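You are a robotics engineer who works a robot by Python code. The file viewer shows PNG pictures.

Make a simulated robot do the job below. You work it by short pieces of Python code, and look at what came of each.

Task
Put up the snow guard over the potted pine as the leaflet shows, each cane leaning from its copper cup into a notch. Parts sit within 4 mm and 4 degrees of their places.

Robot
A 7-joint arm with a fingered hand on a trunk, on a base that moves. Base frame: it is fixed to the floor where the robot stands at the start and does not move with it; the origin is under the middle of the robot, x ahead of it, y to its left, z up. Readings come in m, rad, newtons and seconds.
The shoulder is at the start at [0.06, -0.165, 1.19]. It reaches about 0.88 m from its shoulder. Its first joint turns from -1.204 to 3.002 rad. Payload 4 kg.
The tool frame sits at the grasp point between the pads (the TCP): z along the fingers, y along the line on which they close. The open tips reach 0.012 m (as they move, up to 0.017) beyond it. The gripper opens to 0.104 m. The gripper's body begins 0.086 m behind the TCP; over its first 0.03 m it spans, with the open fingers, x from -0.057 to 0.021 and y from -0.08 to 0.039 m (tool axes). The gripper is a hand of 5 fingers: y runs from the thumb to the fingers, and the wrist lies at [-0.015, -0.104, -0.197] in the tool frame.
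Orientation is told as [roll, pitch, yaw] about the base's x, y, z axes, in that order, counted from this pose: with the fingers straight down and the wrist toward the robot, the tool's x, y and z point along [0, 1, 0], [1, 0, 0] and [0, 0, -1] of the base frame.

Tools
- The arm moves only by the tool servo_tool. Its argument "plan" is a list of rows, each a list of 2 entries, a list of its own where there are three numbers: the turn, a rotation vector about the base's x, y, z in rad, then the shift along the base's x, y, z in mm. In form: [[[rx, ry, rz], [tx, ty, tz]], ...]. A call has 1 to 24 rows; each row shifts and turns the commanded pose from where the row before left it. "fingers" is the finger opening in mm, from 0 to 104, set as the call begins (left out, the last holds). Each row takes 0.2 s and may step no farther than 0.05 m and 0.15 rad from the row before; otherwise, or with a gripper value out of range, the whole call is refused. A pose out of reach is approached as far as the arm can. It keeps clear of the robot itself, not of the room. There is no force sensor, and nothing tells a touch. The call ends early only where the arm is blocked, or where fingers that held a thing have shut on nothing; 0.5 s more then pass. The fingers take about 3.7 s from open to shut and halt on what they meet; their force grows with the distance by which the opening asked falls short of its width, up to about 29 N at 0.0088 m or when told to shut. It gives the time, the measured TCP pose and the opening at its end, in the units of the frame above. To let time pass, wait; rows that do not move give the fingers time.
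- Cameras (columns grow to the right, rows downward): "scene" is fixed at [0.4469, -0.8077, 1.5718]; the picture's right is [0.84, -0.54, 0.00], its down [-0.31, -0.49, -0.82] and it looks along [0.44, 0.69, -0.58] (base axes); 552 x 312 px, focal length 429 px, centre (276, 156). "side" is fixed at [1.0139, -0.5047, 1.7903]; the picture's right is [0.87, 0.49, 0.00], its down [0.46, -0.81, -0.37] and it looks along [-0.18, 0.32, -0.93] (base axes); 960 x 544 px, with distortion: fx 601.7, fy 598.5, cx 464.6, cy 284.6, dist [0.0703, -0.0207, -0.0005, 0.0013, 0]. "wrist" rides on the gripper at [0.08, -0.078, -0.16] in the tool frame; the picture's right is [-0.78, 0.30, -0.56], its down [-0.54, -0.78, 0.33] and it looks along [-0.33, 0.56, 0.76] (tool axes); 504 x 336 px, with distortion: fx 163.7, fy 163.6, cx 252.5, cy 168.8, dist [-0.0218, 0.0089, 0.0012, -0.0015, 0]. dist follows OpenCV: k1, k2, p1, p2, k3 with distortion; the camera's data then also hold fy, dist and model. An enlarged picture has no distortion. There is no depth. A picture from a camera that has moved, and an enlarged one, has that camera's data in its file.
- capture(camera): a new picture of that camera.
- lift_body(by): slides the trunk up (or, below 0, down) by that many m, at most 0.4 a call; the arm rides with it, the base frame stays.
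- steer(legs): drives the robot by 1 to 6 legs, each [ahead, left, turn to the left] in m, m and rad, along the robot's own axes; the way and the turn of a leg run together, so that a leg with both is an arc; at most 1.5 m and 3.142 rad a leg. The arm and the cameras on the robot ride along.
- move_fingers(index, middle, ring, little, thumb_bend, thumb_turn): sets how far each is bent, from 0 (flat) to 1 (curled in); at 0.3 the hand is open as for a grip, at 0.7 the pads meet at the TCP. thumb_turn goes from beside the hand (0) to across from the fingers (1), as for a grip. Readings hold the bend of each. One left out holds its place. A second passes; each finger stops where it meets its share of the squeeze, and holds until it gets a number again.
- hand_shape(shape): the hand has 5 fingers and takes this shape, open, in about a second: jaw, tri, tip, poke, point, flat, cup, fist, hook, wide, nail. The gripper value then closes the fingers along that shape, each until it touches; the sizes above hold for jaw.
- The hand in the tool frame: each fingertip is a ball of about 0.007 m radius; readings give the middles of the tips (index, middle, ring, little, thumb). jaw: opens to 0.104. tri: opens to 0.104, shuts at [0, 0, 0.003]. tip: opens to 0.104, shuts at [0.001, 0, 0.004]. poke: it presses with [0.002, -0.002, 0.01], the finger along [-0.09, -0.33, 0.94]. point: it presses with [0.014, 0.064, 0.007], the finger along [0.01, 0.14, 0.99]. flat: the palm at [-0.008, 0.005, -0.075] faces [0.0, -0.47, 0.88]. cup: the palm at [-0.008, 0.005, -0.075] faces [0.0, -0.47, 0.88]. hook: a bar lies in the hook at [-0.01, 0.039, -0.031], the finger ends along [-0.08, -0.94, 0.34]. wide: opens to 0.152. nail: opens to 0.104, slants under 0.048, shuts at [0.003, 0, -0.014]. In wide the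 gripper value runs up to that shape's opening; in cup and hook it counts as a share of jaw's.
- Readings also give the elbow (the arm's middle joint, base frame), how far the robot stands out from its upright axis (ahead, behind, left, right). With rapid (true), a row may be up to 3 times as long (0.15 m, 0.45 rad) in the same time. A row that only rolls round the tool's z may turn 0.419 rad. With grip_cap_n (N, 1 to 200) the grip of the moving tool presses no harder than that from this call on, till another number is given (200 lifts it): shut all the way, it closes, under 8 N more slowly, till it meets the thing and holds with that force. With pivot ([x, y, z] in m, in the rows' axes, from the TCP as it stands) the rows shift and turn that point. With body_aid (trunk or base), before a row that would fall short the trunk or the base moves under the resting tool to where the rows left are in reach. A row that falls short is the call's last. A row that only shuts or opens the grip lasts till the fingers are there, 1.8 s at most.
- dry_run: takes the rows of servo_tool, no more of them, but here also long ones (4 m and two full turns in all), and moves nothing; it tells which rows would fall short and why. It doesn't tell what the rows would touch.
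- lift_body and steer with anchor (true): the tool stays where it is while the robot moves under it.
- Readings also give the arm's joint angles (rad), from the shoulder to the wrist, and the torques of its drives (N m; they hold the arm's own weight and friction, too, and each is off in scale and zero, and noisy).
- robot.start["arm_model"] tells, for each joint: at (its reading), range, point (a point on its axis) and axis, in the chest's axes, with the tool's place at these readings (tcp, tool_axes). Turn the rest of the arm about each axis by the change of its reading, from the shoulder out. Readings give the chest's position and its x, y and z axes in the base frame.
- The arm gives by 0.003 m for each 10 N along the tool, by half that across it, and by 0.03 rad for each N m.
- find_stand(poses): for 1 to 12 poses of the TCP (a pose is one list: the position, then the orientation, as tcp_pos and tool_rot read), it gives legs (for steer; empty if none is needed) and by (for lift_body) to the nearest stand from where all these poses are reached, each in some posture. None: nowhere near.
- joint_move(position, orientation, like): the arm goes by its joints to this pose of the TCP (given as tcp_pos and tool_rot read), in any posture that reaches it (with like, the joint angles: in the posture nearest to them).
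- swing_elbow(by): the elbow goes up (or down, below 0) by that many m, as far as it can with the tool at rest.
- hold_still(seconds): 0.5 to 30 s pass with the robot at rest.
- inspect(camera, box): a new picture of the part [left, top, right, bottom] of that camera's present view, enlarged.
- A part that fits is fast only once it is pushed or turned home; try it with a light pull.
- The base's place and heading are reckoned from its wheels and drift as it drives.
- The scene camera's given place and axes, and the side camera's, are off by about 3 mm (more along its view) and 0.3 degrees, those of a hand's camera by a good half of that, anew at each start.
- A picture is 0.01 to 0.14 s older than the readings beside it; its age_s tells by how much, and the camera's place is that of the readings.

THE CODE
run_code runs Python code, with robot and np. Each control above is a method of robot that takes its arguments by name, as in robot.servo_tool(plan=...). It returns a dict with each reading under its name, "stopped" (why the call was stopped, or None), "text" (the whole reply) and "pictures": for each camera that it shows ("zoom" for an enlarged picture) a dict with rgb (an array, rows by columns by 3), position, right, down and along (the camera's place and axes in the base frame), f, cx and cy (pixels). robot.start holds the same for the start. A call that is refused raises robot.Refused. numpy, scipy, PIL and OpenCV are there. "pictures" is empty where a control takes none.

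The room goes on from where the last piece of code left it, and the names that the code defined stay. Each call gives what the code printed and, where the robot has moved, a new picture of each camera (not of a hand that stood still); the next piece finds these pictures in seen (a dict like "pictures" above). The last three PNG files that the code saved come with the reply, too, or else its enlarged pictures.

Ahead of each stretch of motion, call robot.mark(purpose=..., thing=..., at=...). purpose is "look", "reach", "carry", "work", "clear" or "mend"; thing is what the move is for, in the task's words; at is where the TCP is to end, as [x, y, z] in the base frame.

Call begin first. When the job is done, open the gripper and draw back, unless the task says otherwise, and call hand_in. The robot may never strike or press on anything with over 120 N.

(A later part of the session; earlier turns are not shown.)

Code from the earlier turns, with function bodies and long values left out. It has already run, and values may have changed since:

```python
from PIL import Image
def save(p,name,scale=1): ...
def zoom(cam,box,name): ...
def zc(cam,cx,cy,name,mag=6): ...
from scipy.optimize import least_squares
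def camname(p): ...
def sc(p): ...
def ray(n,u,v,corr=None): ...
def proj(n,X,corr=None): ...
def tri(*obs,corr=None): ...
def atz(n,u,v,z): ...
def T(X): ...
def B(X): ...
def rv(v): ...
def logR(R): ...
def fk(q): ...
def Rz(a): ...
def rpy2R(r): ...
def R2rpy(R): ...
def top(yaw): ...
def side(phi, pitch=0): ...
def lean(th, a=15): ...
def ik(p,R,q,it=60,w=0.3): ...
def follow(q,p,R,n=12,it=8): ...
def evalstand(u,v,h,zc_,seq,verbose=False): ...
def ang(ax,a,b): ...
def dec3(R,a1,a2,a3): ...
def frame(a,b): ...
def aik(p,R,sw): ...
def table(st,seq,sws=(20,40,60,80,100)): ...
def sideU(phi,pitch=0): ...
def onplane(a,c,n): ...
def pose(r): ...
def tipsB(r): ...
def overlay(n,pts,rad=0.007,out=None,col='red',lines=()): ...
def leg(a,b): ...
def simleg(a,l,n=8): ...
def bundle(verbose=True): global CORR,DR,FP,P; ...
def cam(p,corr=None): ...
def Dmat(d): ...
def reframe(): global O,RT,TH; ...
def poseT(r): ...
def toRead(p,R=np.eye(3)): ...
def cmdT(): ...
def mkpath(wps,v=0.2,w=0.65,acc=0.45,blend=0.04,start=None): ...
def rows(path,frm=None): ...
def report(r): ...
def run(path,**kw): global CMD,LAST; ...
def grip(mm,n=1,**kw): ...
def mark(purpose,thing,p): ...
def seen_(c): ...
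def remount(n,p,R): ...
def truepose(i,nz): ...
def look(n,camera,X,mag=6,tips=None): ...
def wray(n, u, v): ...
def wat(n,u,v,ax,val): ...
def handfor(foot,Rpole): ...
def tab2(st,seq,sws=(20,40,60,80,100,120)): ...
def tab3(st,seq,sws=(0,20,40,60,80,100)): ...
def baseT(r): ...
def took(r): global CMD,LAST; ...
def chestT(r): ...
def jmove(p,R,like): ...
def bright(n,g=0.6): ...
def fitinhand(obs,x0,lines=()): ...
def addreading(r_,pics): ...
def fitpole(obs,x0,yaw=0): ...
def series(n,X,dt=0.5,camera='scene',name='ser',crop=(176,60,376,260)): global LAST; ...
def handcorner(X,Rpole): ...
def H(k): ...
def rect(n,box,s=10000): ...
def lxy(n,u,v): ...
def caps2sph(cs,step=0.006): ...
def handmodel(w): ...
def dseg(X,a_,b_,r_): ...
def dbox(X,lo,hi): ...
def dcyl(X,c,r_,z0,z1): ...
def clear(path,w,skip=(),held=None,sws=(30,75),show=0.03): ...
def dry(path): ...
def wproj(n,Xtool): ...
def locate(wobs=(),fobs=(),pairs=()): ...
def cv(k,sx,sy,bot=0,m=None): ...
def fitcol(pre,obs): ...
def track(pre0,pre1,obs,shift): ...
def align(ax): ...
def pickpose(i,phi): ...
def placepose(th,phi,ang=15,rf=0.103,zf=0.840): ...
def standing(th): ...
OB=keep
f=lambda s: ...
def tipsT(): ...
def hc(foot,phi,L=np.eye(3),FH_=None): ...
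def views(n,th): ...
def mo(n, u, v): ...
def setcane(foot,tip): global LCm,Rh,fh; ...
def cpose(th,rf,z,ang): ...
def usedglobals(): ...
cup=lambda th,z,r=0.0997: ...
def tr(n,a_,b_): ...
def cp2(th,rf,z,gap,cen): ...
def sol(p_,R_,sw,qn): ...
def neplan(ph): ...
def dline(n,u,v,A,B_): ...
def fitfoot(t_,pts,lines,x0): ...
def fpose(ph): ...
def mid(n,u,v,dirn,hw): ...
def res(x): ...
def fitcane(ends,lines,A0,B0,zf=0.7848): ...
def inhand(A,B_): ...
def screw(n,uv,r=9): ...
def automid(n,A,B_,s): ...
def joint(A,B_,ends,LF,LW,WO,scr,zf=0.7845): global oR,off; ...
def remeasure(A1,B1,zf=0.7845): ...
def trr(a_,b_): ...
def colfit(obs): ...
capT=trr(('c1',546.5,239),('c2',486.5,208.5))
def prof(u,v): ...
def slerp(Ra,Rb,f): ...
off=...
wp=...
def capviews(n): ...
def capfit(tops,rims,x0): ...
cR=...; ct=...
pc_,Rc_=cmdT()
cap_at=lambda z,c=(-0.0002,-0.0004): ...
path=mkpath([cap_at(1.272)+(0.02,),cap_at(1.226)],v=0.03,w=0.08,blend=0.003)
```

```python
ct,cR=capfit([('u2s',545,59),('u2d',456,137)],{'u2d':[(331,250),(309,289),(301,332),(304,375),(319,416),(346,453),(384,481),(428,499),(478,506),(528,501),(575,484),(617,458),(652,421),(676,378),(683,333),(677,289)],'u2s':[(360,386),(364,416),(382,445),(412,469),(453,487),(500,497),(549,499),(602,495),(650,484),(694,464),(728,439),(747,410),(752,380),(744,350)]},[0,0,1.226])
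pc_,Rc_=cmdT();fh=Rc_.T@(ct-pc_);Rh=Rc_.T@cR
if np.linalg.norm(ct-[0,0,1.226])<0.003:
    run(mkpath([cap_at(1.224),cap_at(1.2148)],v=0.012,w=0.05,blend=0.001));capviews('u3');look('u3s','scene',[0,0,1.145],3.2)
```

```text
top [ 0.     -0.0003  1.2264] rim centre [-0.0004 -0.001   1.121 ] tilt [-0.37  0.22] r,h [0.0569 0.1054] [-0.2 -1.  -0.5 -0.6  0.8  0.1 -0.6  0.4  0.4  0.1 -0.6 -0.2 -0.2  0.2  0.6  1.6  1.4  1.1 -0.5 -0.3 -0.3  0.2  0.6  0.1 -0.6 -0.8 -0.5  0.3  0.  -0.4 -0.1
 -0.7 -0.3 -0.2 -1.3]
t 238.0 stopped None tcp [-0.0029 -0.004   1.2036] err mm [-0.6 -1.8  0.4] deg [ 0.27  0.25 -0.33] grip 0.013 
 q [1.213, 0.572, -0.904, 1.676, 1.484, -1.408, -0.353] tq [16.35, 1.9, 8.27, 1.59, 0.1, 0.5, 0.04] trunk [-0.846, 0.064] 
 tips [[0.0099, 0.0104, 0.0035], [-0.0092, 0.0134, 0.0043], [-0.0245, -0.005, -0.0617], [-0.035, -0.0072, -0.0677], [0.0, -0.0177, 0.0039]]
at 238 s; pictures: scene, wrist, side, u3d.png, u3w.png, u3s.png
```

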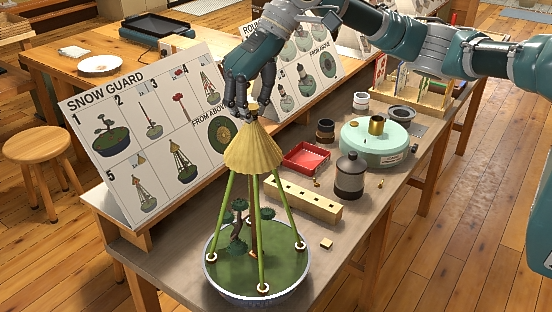

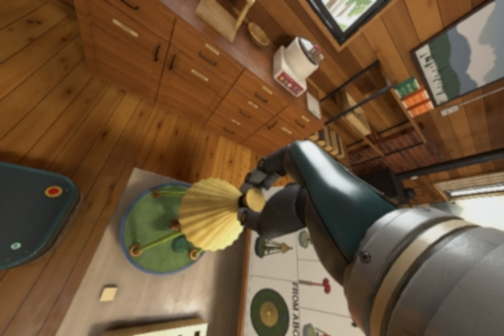

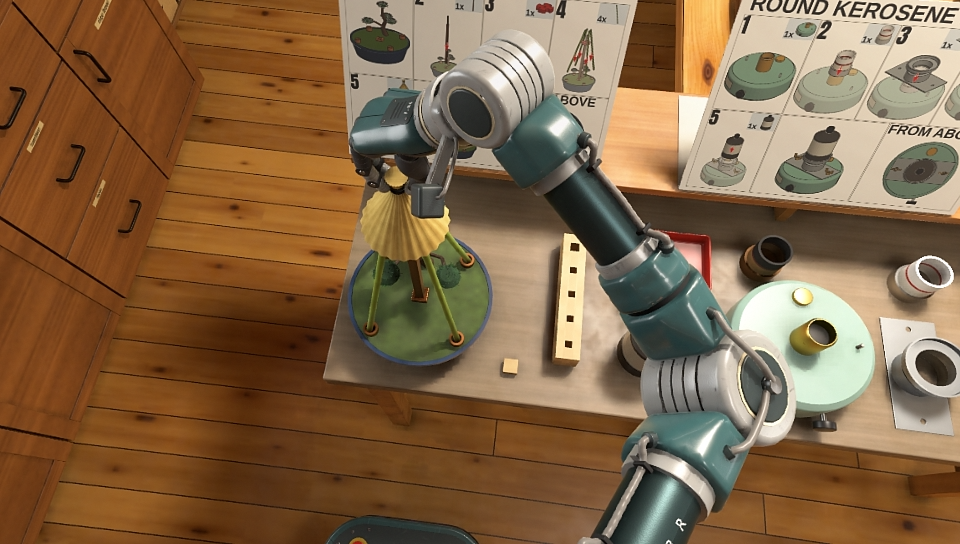

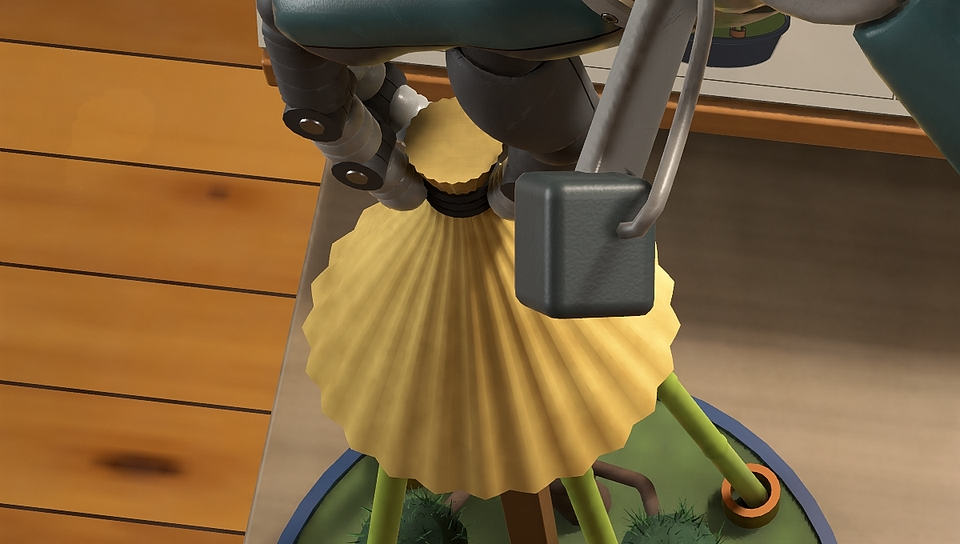

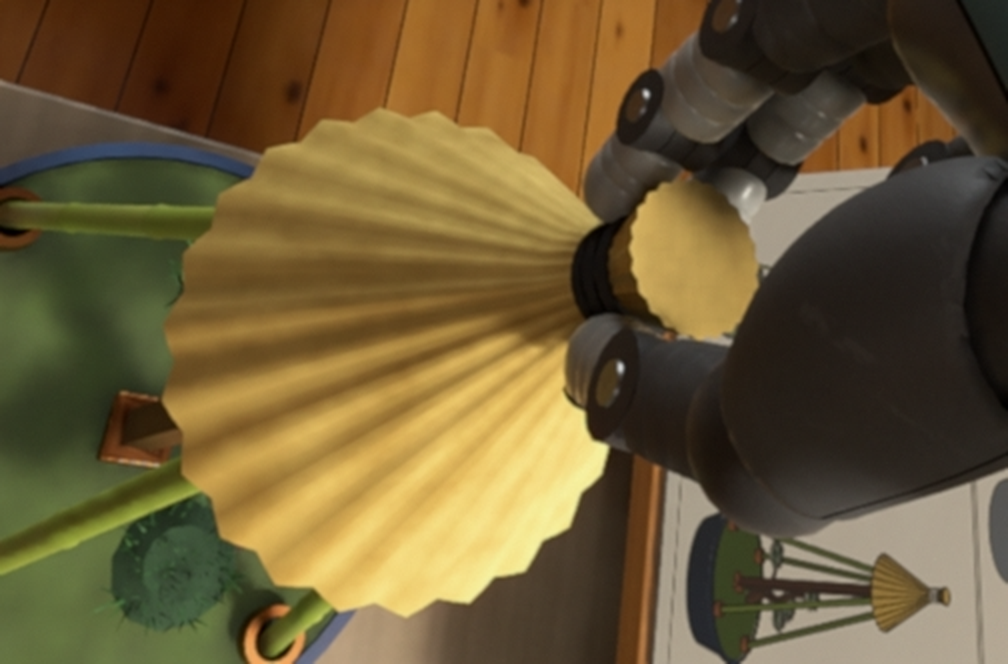

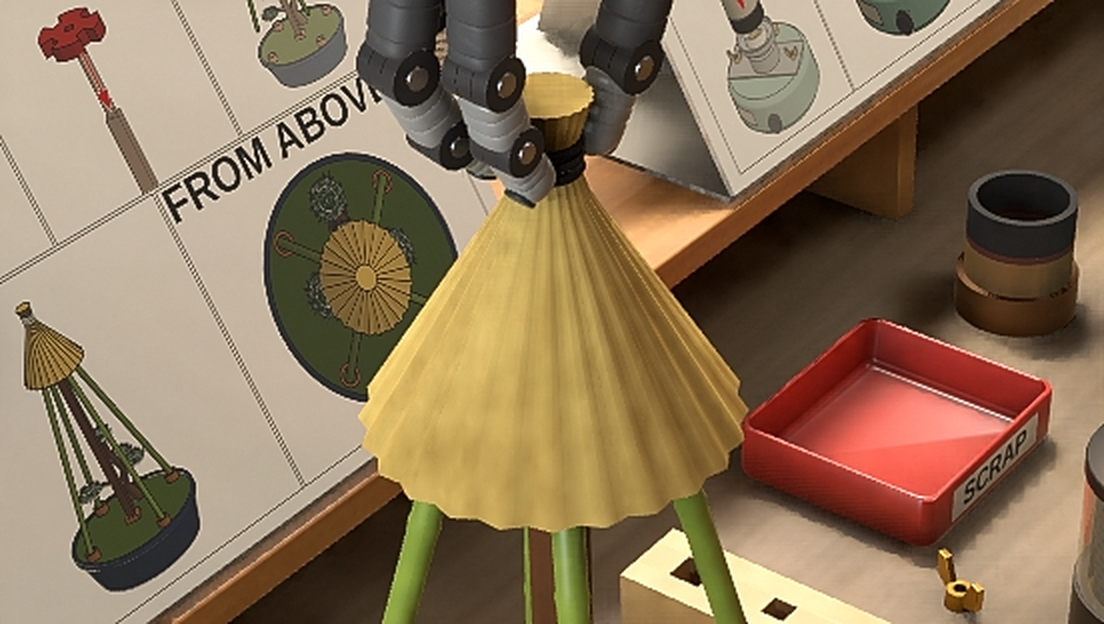

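```python
ct,cR=capfit([('u3s',547,95),('u3d',454,140)],{'u3d':[(333,243),(311,284),(303,327),(307,370),(322,410),(349,446),(386,474),(430,492),(479,499),(528,494),(574,477),(615,451),(649,414),(674,372),(681,327),(674,283)],'u3s':[(358,416),(362,447),(380,475),(411,500),(451,517),(497,528),(547,531),(599,527),(647,514),(690,494),(723,469),(743,441),(748,410),(740,380)]},[0,0,1.215])
if np.linalg.norm(ct-[0,0,1.2152])<0.003:
    mark('clear','cap',cmdT()[0]);grip(40,1);capviews('u4');look('u4s','scene',[0,0,1.145],3.2)
```

```text
top [-0.0005 -0.0008  1.2159] rim centre [-0.0005  0.0004  1.1105] tilt [0.63 0.  ] r,h [0.057  0.1054] [-0.2 -1.8 -0.6 -0.3  0.9  0.3 -0.1  0.3  0.5  0.1 -0.2 -0.3 -0.3 -0.2  0.1  1.1  1.2  1.4 -1.  -0.5  0.5  0.4 -0.3 -0.6 -1.1 -0.6 -0.6 -0.  -0.1  0.7  1.
  0.4 -0.6 -0.5 -1.2]
t 240.4 stopped None tcp [-0.0028 -0.0038  1.2031] err mm [-0.6 -1.6 -0.1] deg [ 0.27  0.25 -0.33] grip 0.0373 
 q [1.213, 0.572, -0.906, 1.674, 1.484, -1.408, -0.353] tq [16.66, 0.79, 8.57, 1.51, 0.11, 0.67, 0.05] trunk [-0.846, 0.064] 
 tips [[0.0091, 0.0271, 0.0035], [-0.0089, 0.0268, 0.0038], [-0.0254, -0.0072, -0.0561], [-0.037, -0.0085, -0.0606], [-0.0004, -0.0274, 0.0023]]
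at 240 s; pictures: scene, wrist, side, u4d.png, u4w.png, u4s.png
```

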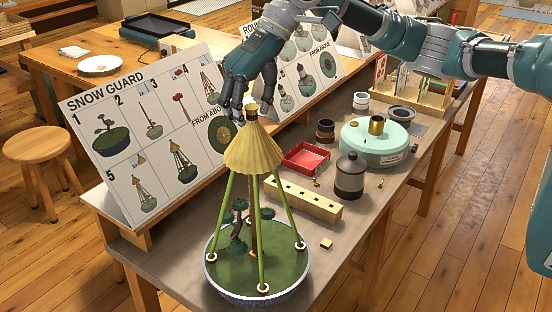

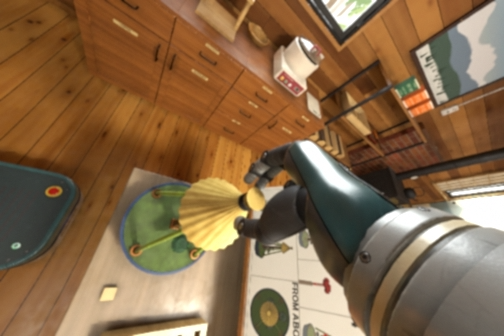

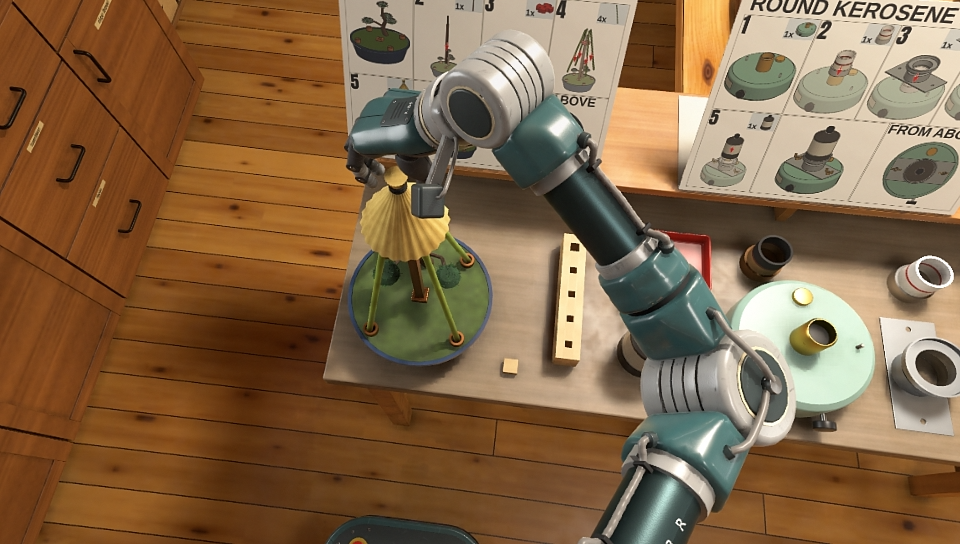

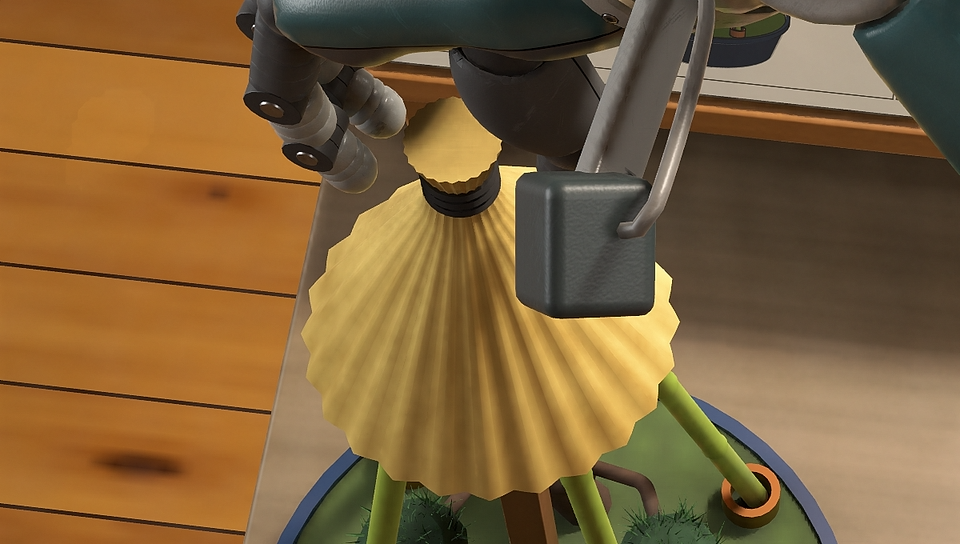

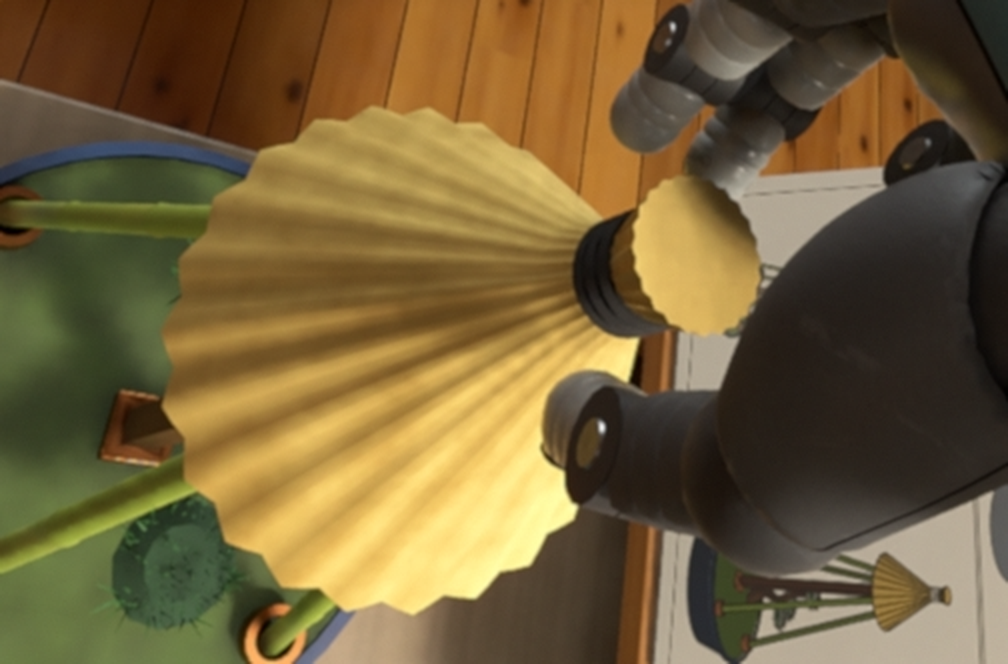

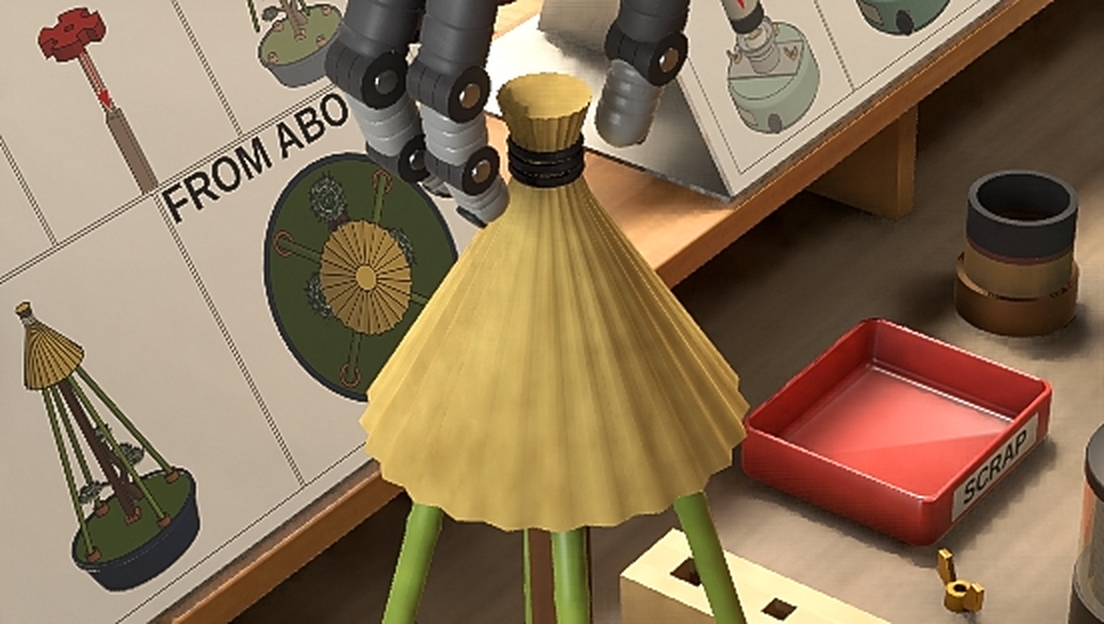

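```python
OB['cap']=lambda X:np.minimum(dcyl(X,[0,0],0.0135,1.11,1.216),dcyl(X,[0,0],0.057,1.11,1.15))
pc_,Rc_=cmdT()
path=mkpath([(pc_+[0,0,0.06],Rc_,0.08),([0.17,-0.09,1.29],Rc_)],v=0.18,blend=0.02)
m_=clear([(p_+off,R_) for p_,R_ in path],42,show=0.06)
if dry(path) and m_>0.003:
    mark('clear','cap',path[-1][0]);run(path,fingers=60)
look('z1','scene',[0,0,1.16],3.4);look('z2','side',[0,0,1.15],4.5);look('z3','side',[0,0,0.88],3.4)
```

```text
clear: cap 6mm(thumb@0), pole 27mm(thumb@0), s315 51mm(thumb@0), s135 51mm(finger@0), s225 53mm(finger@0), s45 54mm(thumb@0) | rows 11
every row is in reach
t 243.0 stopped None tcp [ 0.1694 -0.0894  1.2885] err mm [-0.6  0.6 -1.5] deg [ 0.27  0.25 -0.33] grip 0.0611 
 q [1.194, 1.026, -0.635, 1.878, 1.852, -1.599, -0.461] tq [13.15, 3.72, 8.07, -0.5, 0.3, 0.52, 0.05] trunk [-0.846, 0.064] 
 tips [[0.0075, 0.0371, 0.0036], [-0.0095, 0.0375, 0.0044], [-0.0254, -0.0072, -0.0561], [-0.037, -0.0085, -0.0606], [-0.0002, -0.0383, 0.0026]]
at 243 s; pictures: scene, wrist, side, z1.png, z2.png, z3.png
```

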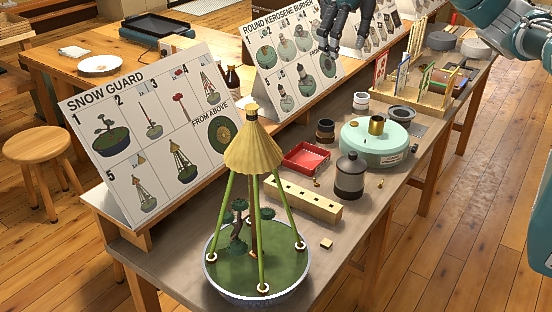

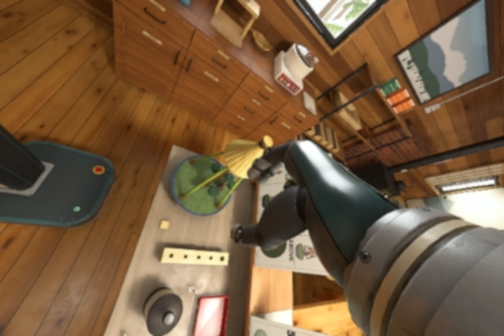

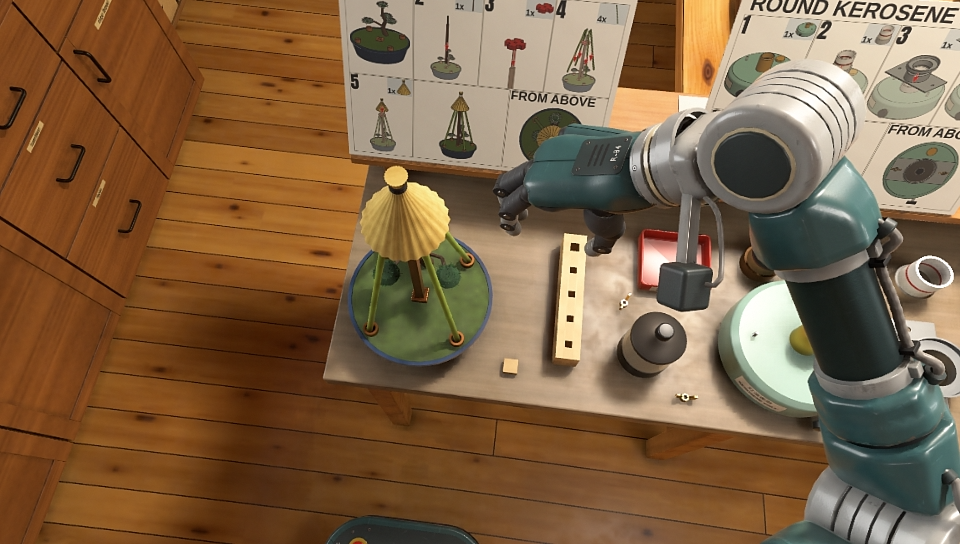

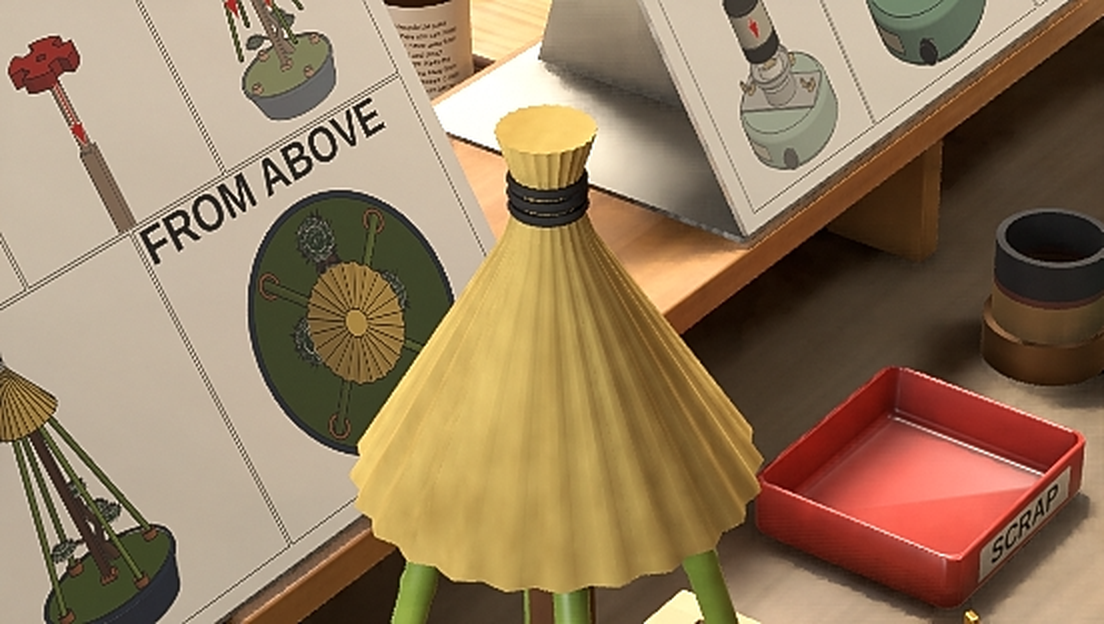

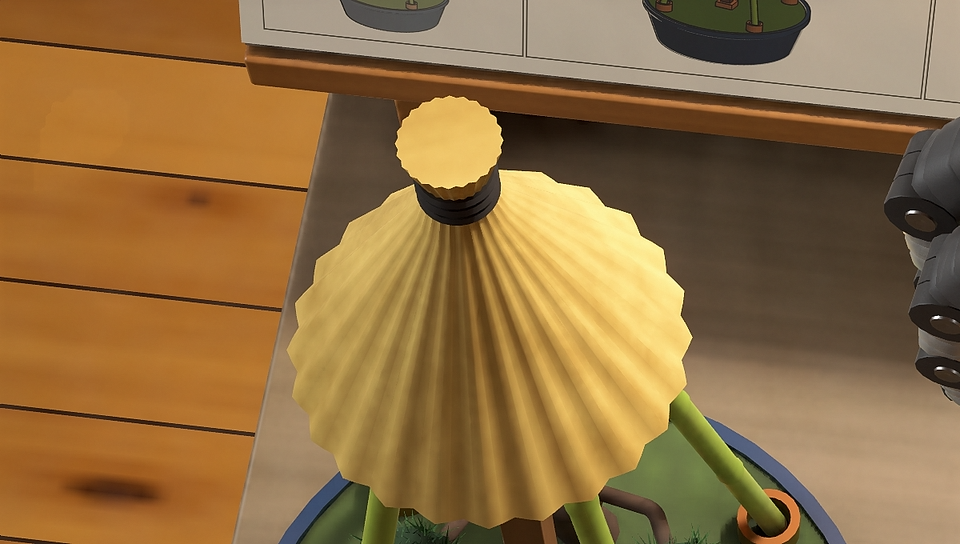

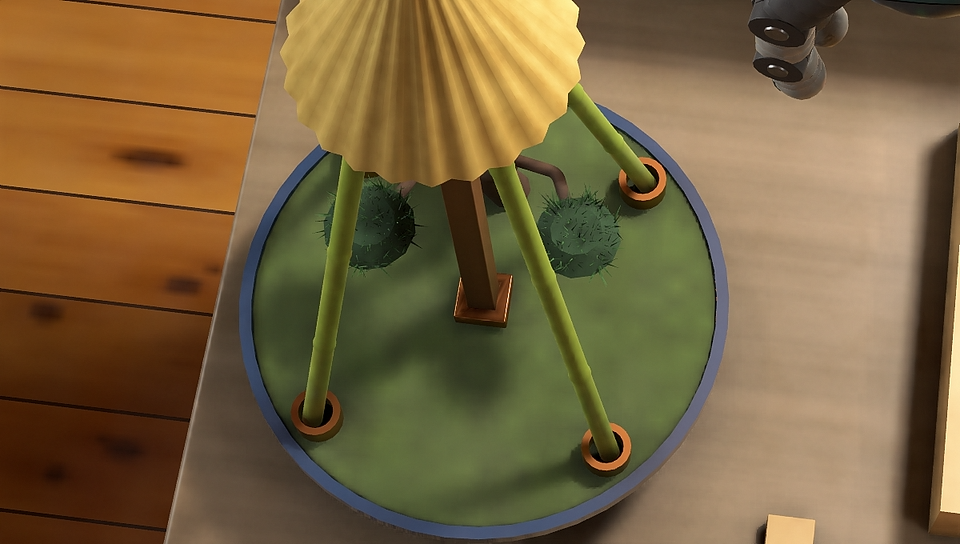

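```python
capfit([('z1',546.5,129.5),('z2',449.5,142.5)],{'z2':[(343,225),(316,262),(294,304),(287,350),(293,396),(311,439),(341,477),(381,506),(428,523),(481,529),(534,522),(583,503),(626,475),(661,434),(686,388),(692,339),(684,293),(663,249),(631,213),(590,187),(541,172)][:9]+[(686,388),(692,339),(684,293),(663,249),(631,213),(590,187),(541,172)],'z1':[(350,473),(355,506),(376,536),(409,562),(761,461),(757,496),(737,526),(752,430)]},[0,0,1.215])
look('z4','scene',[0,0,0.97],2.2)
ln_=[(B(Rz(th)@[0.103,0,0.840]),B(Rz(th)@[0.021,0,1.148])) for th in (45,135,225,315)]+[(B(np.array([0,0,0.85])),B(np.array([0,0,1.215])))]
overlay('z4',[],lines=ln_);overlay('z3',[],lines=ln_)
now_=robot.capture(camera='scene')['pictures']['scene']['rgb']
Image.fromarray(np.vstack([np.asarray(robot.start['pictures']['scene']['rgb']),np.asarray(now_)]).astype(np.uint8)).resize((1104,1248),Image.BICUBIC).save('cmp.png')
```

```text
top [-0.0008 -0.0007  1.2158] rim centre [-0.0008 -0.0003  1.1103] tilt [0.24 0.  ] r,h [0.0571 0.1054] [-0.2 -0.6 -0.7 -0.1  1.  -1.3  0.7 -0.5  0.2  0.5  0.2 -0.6 -1.2 -0.7 -0.5 -0.   0.4 -0.  -0.5 -0.5  0.3  1.1  0.5  0.4 -0.6  1.1  0.5  0.8 -0.2]
at 243 s; pictures: z4.png, z3.png, cmp.png
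```

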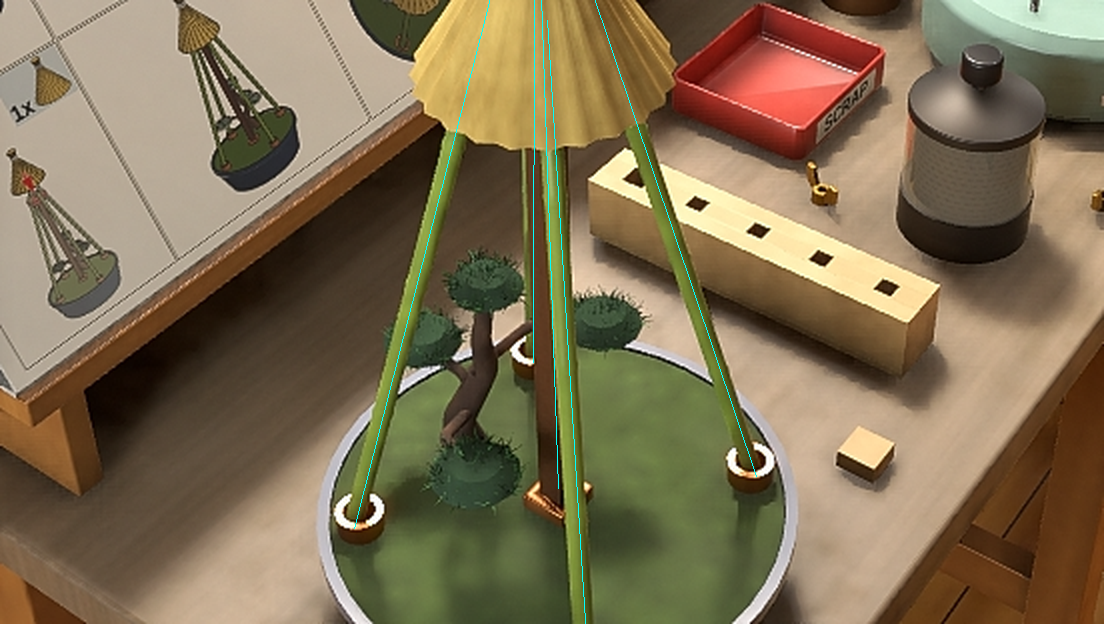

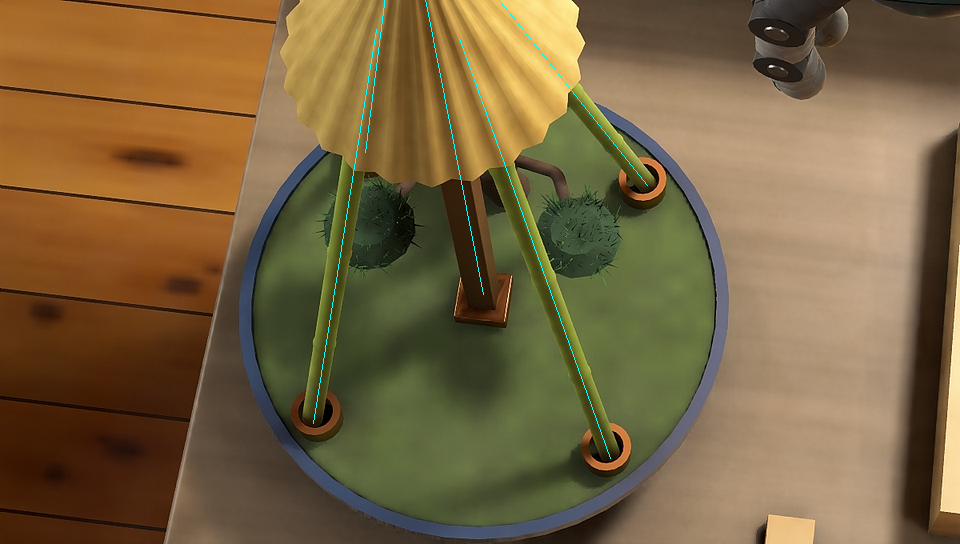

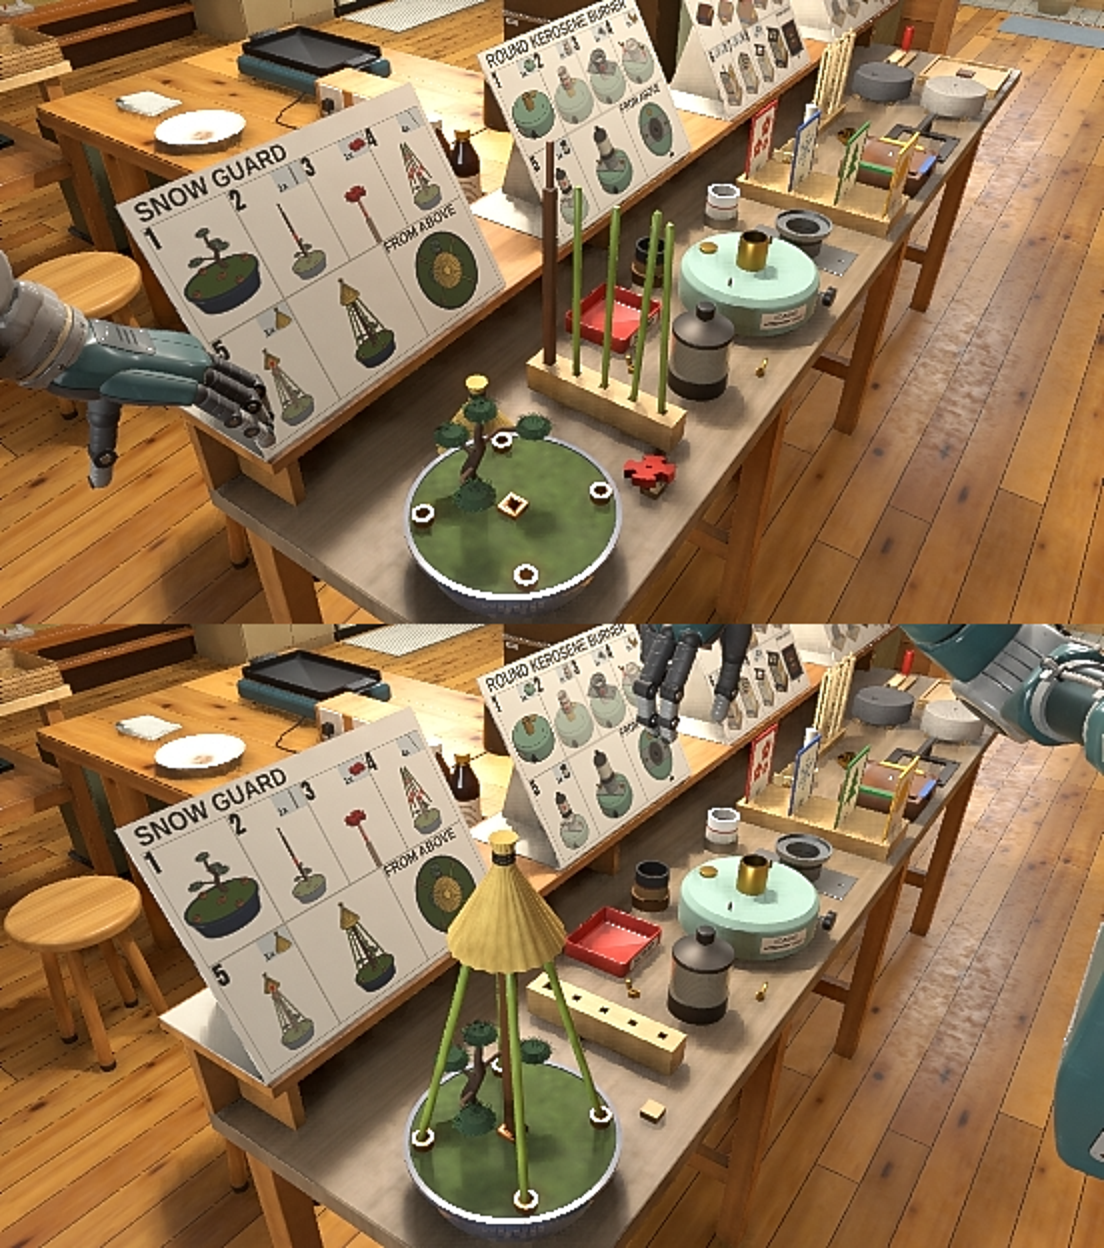

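Request:
hand_in()

```text
Handed in.
```

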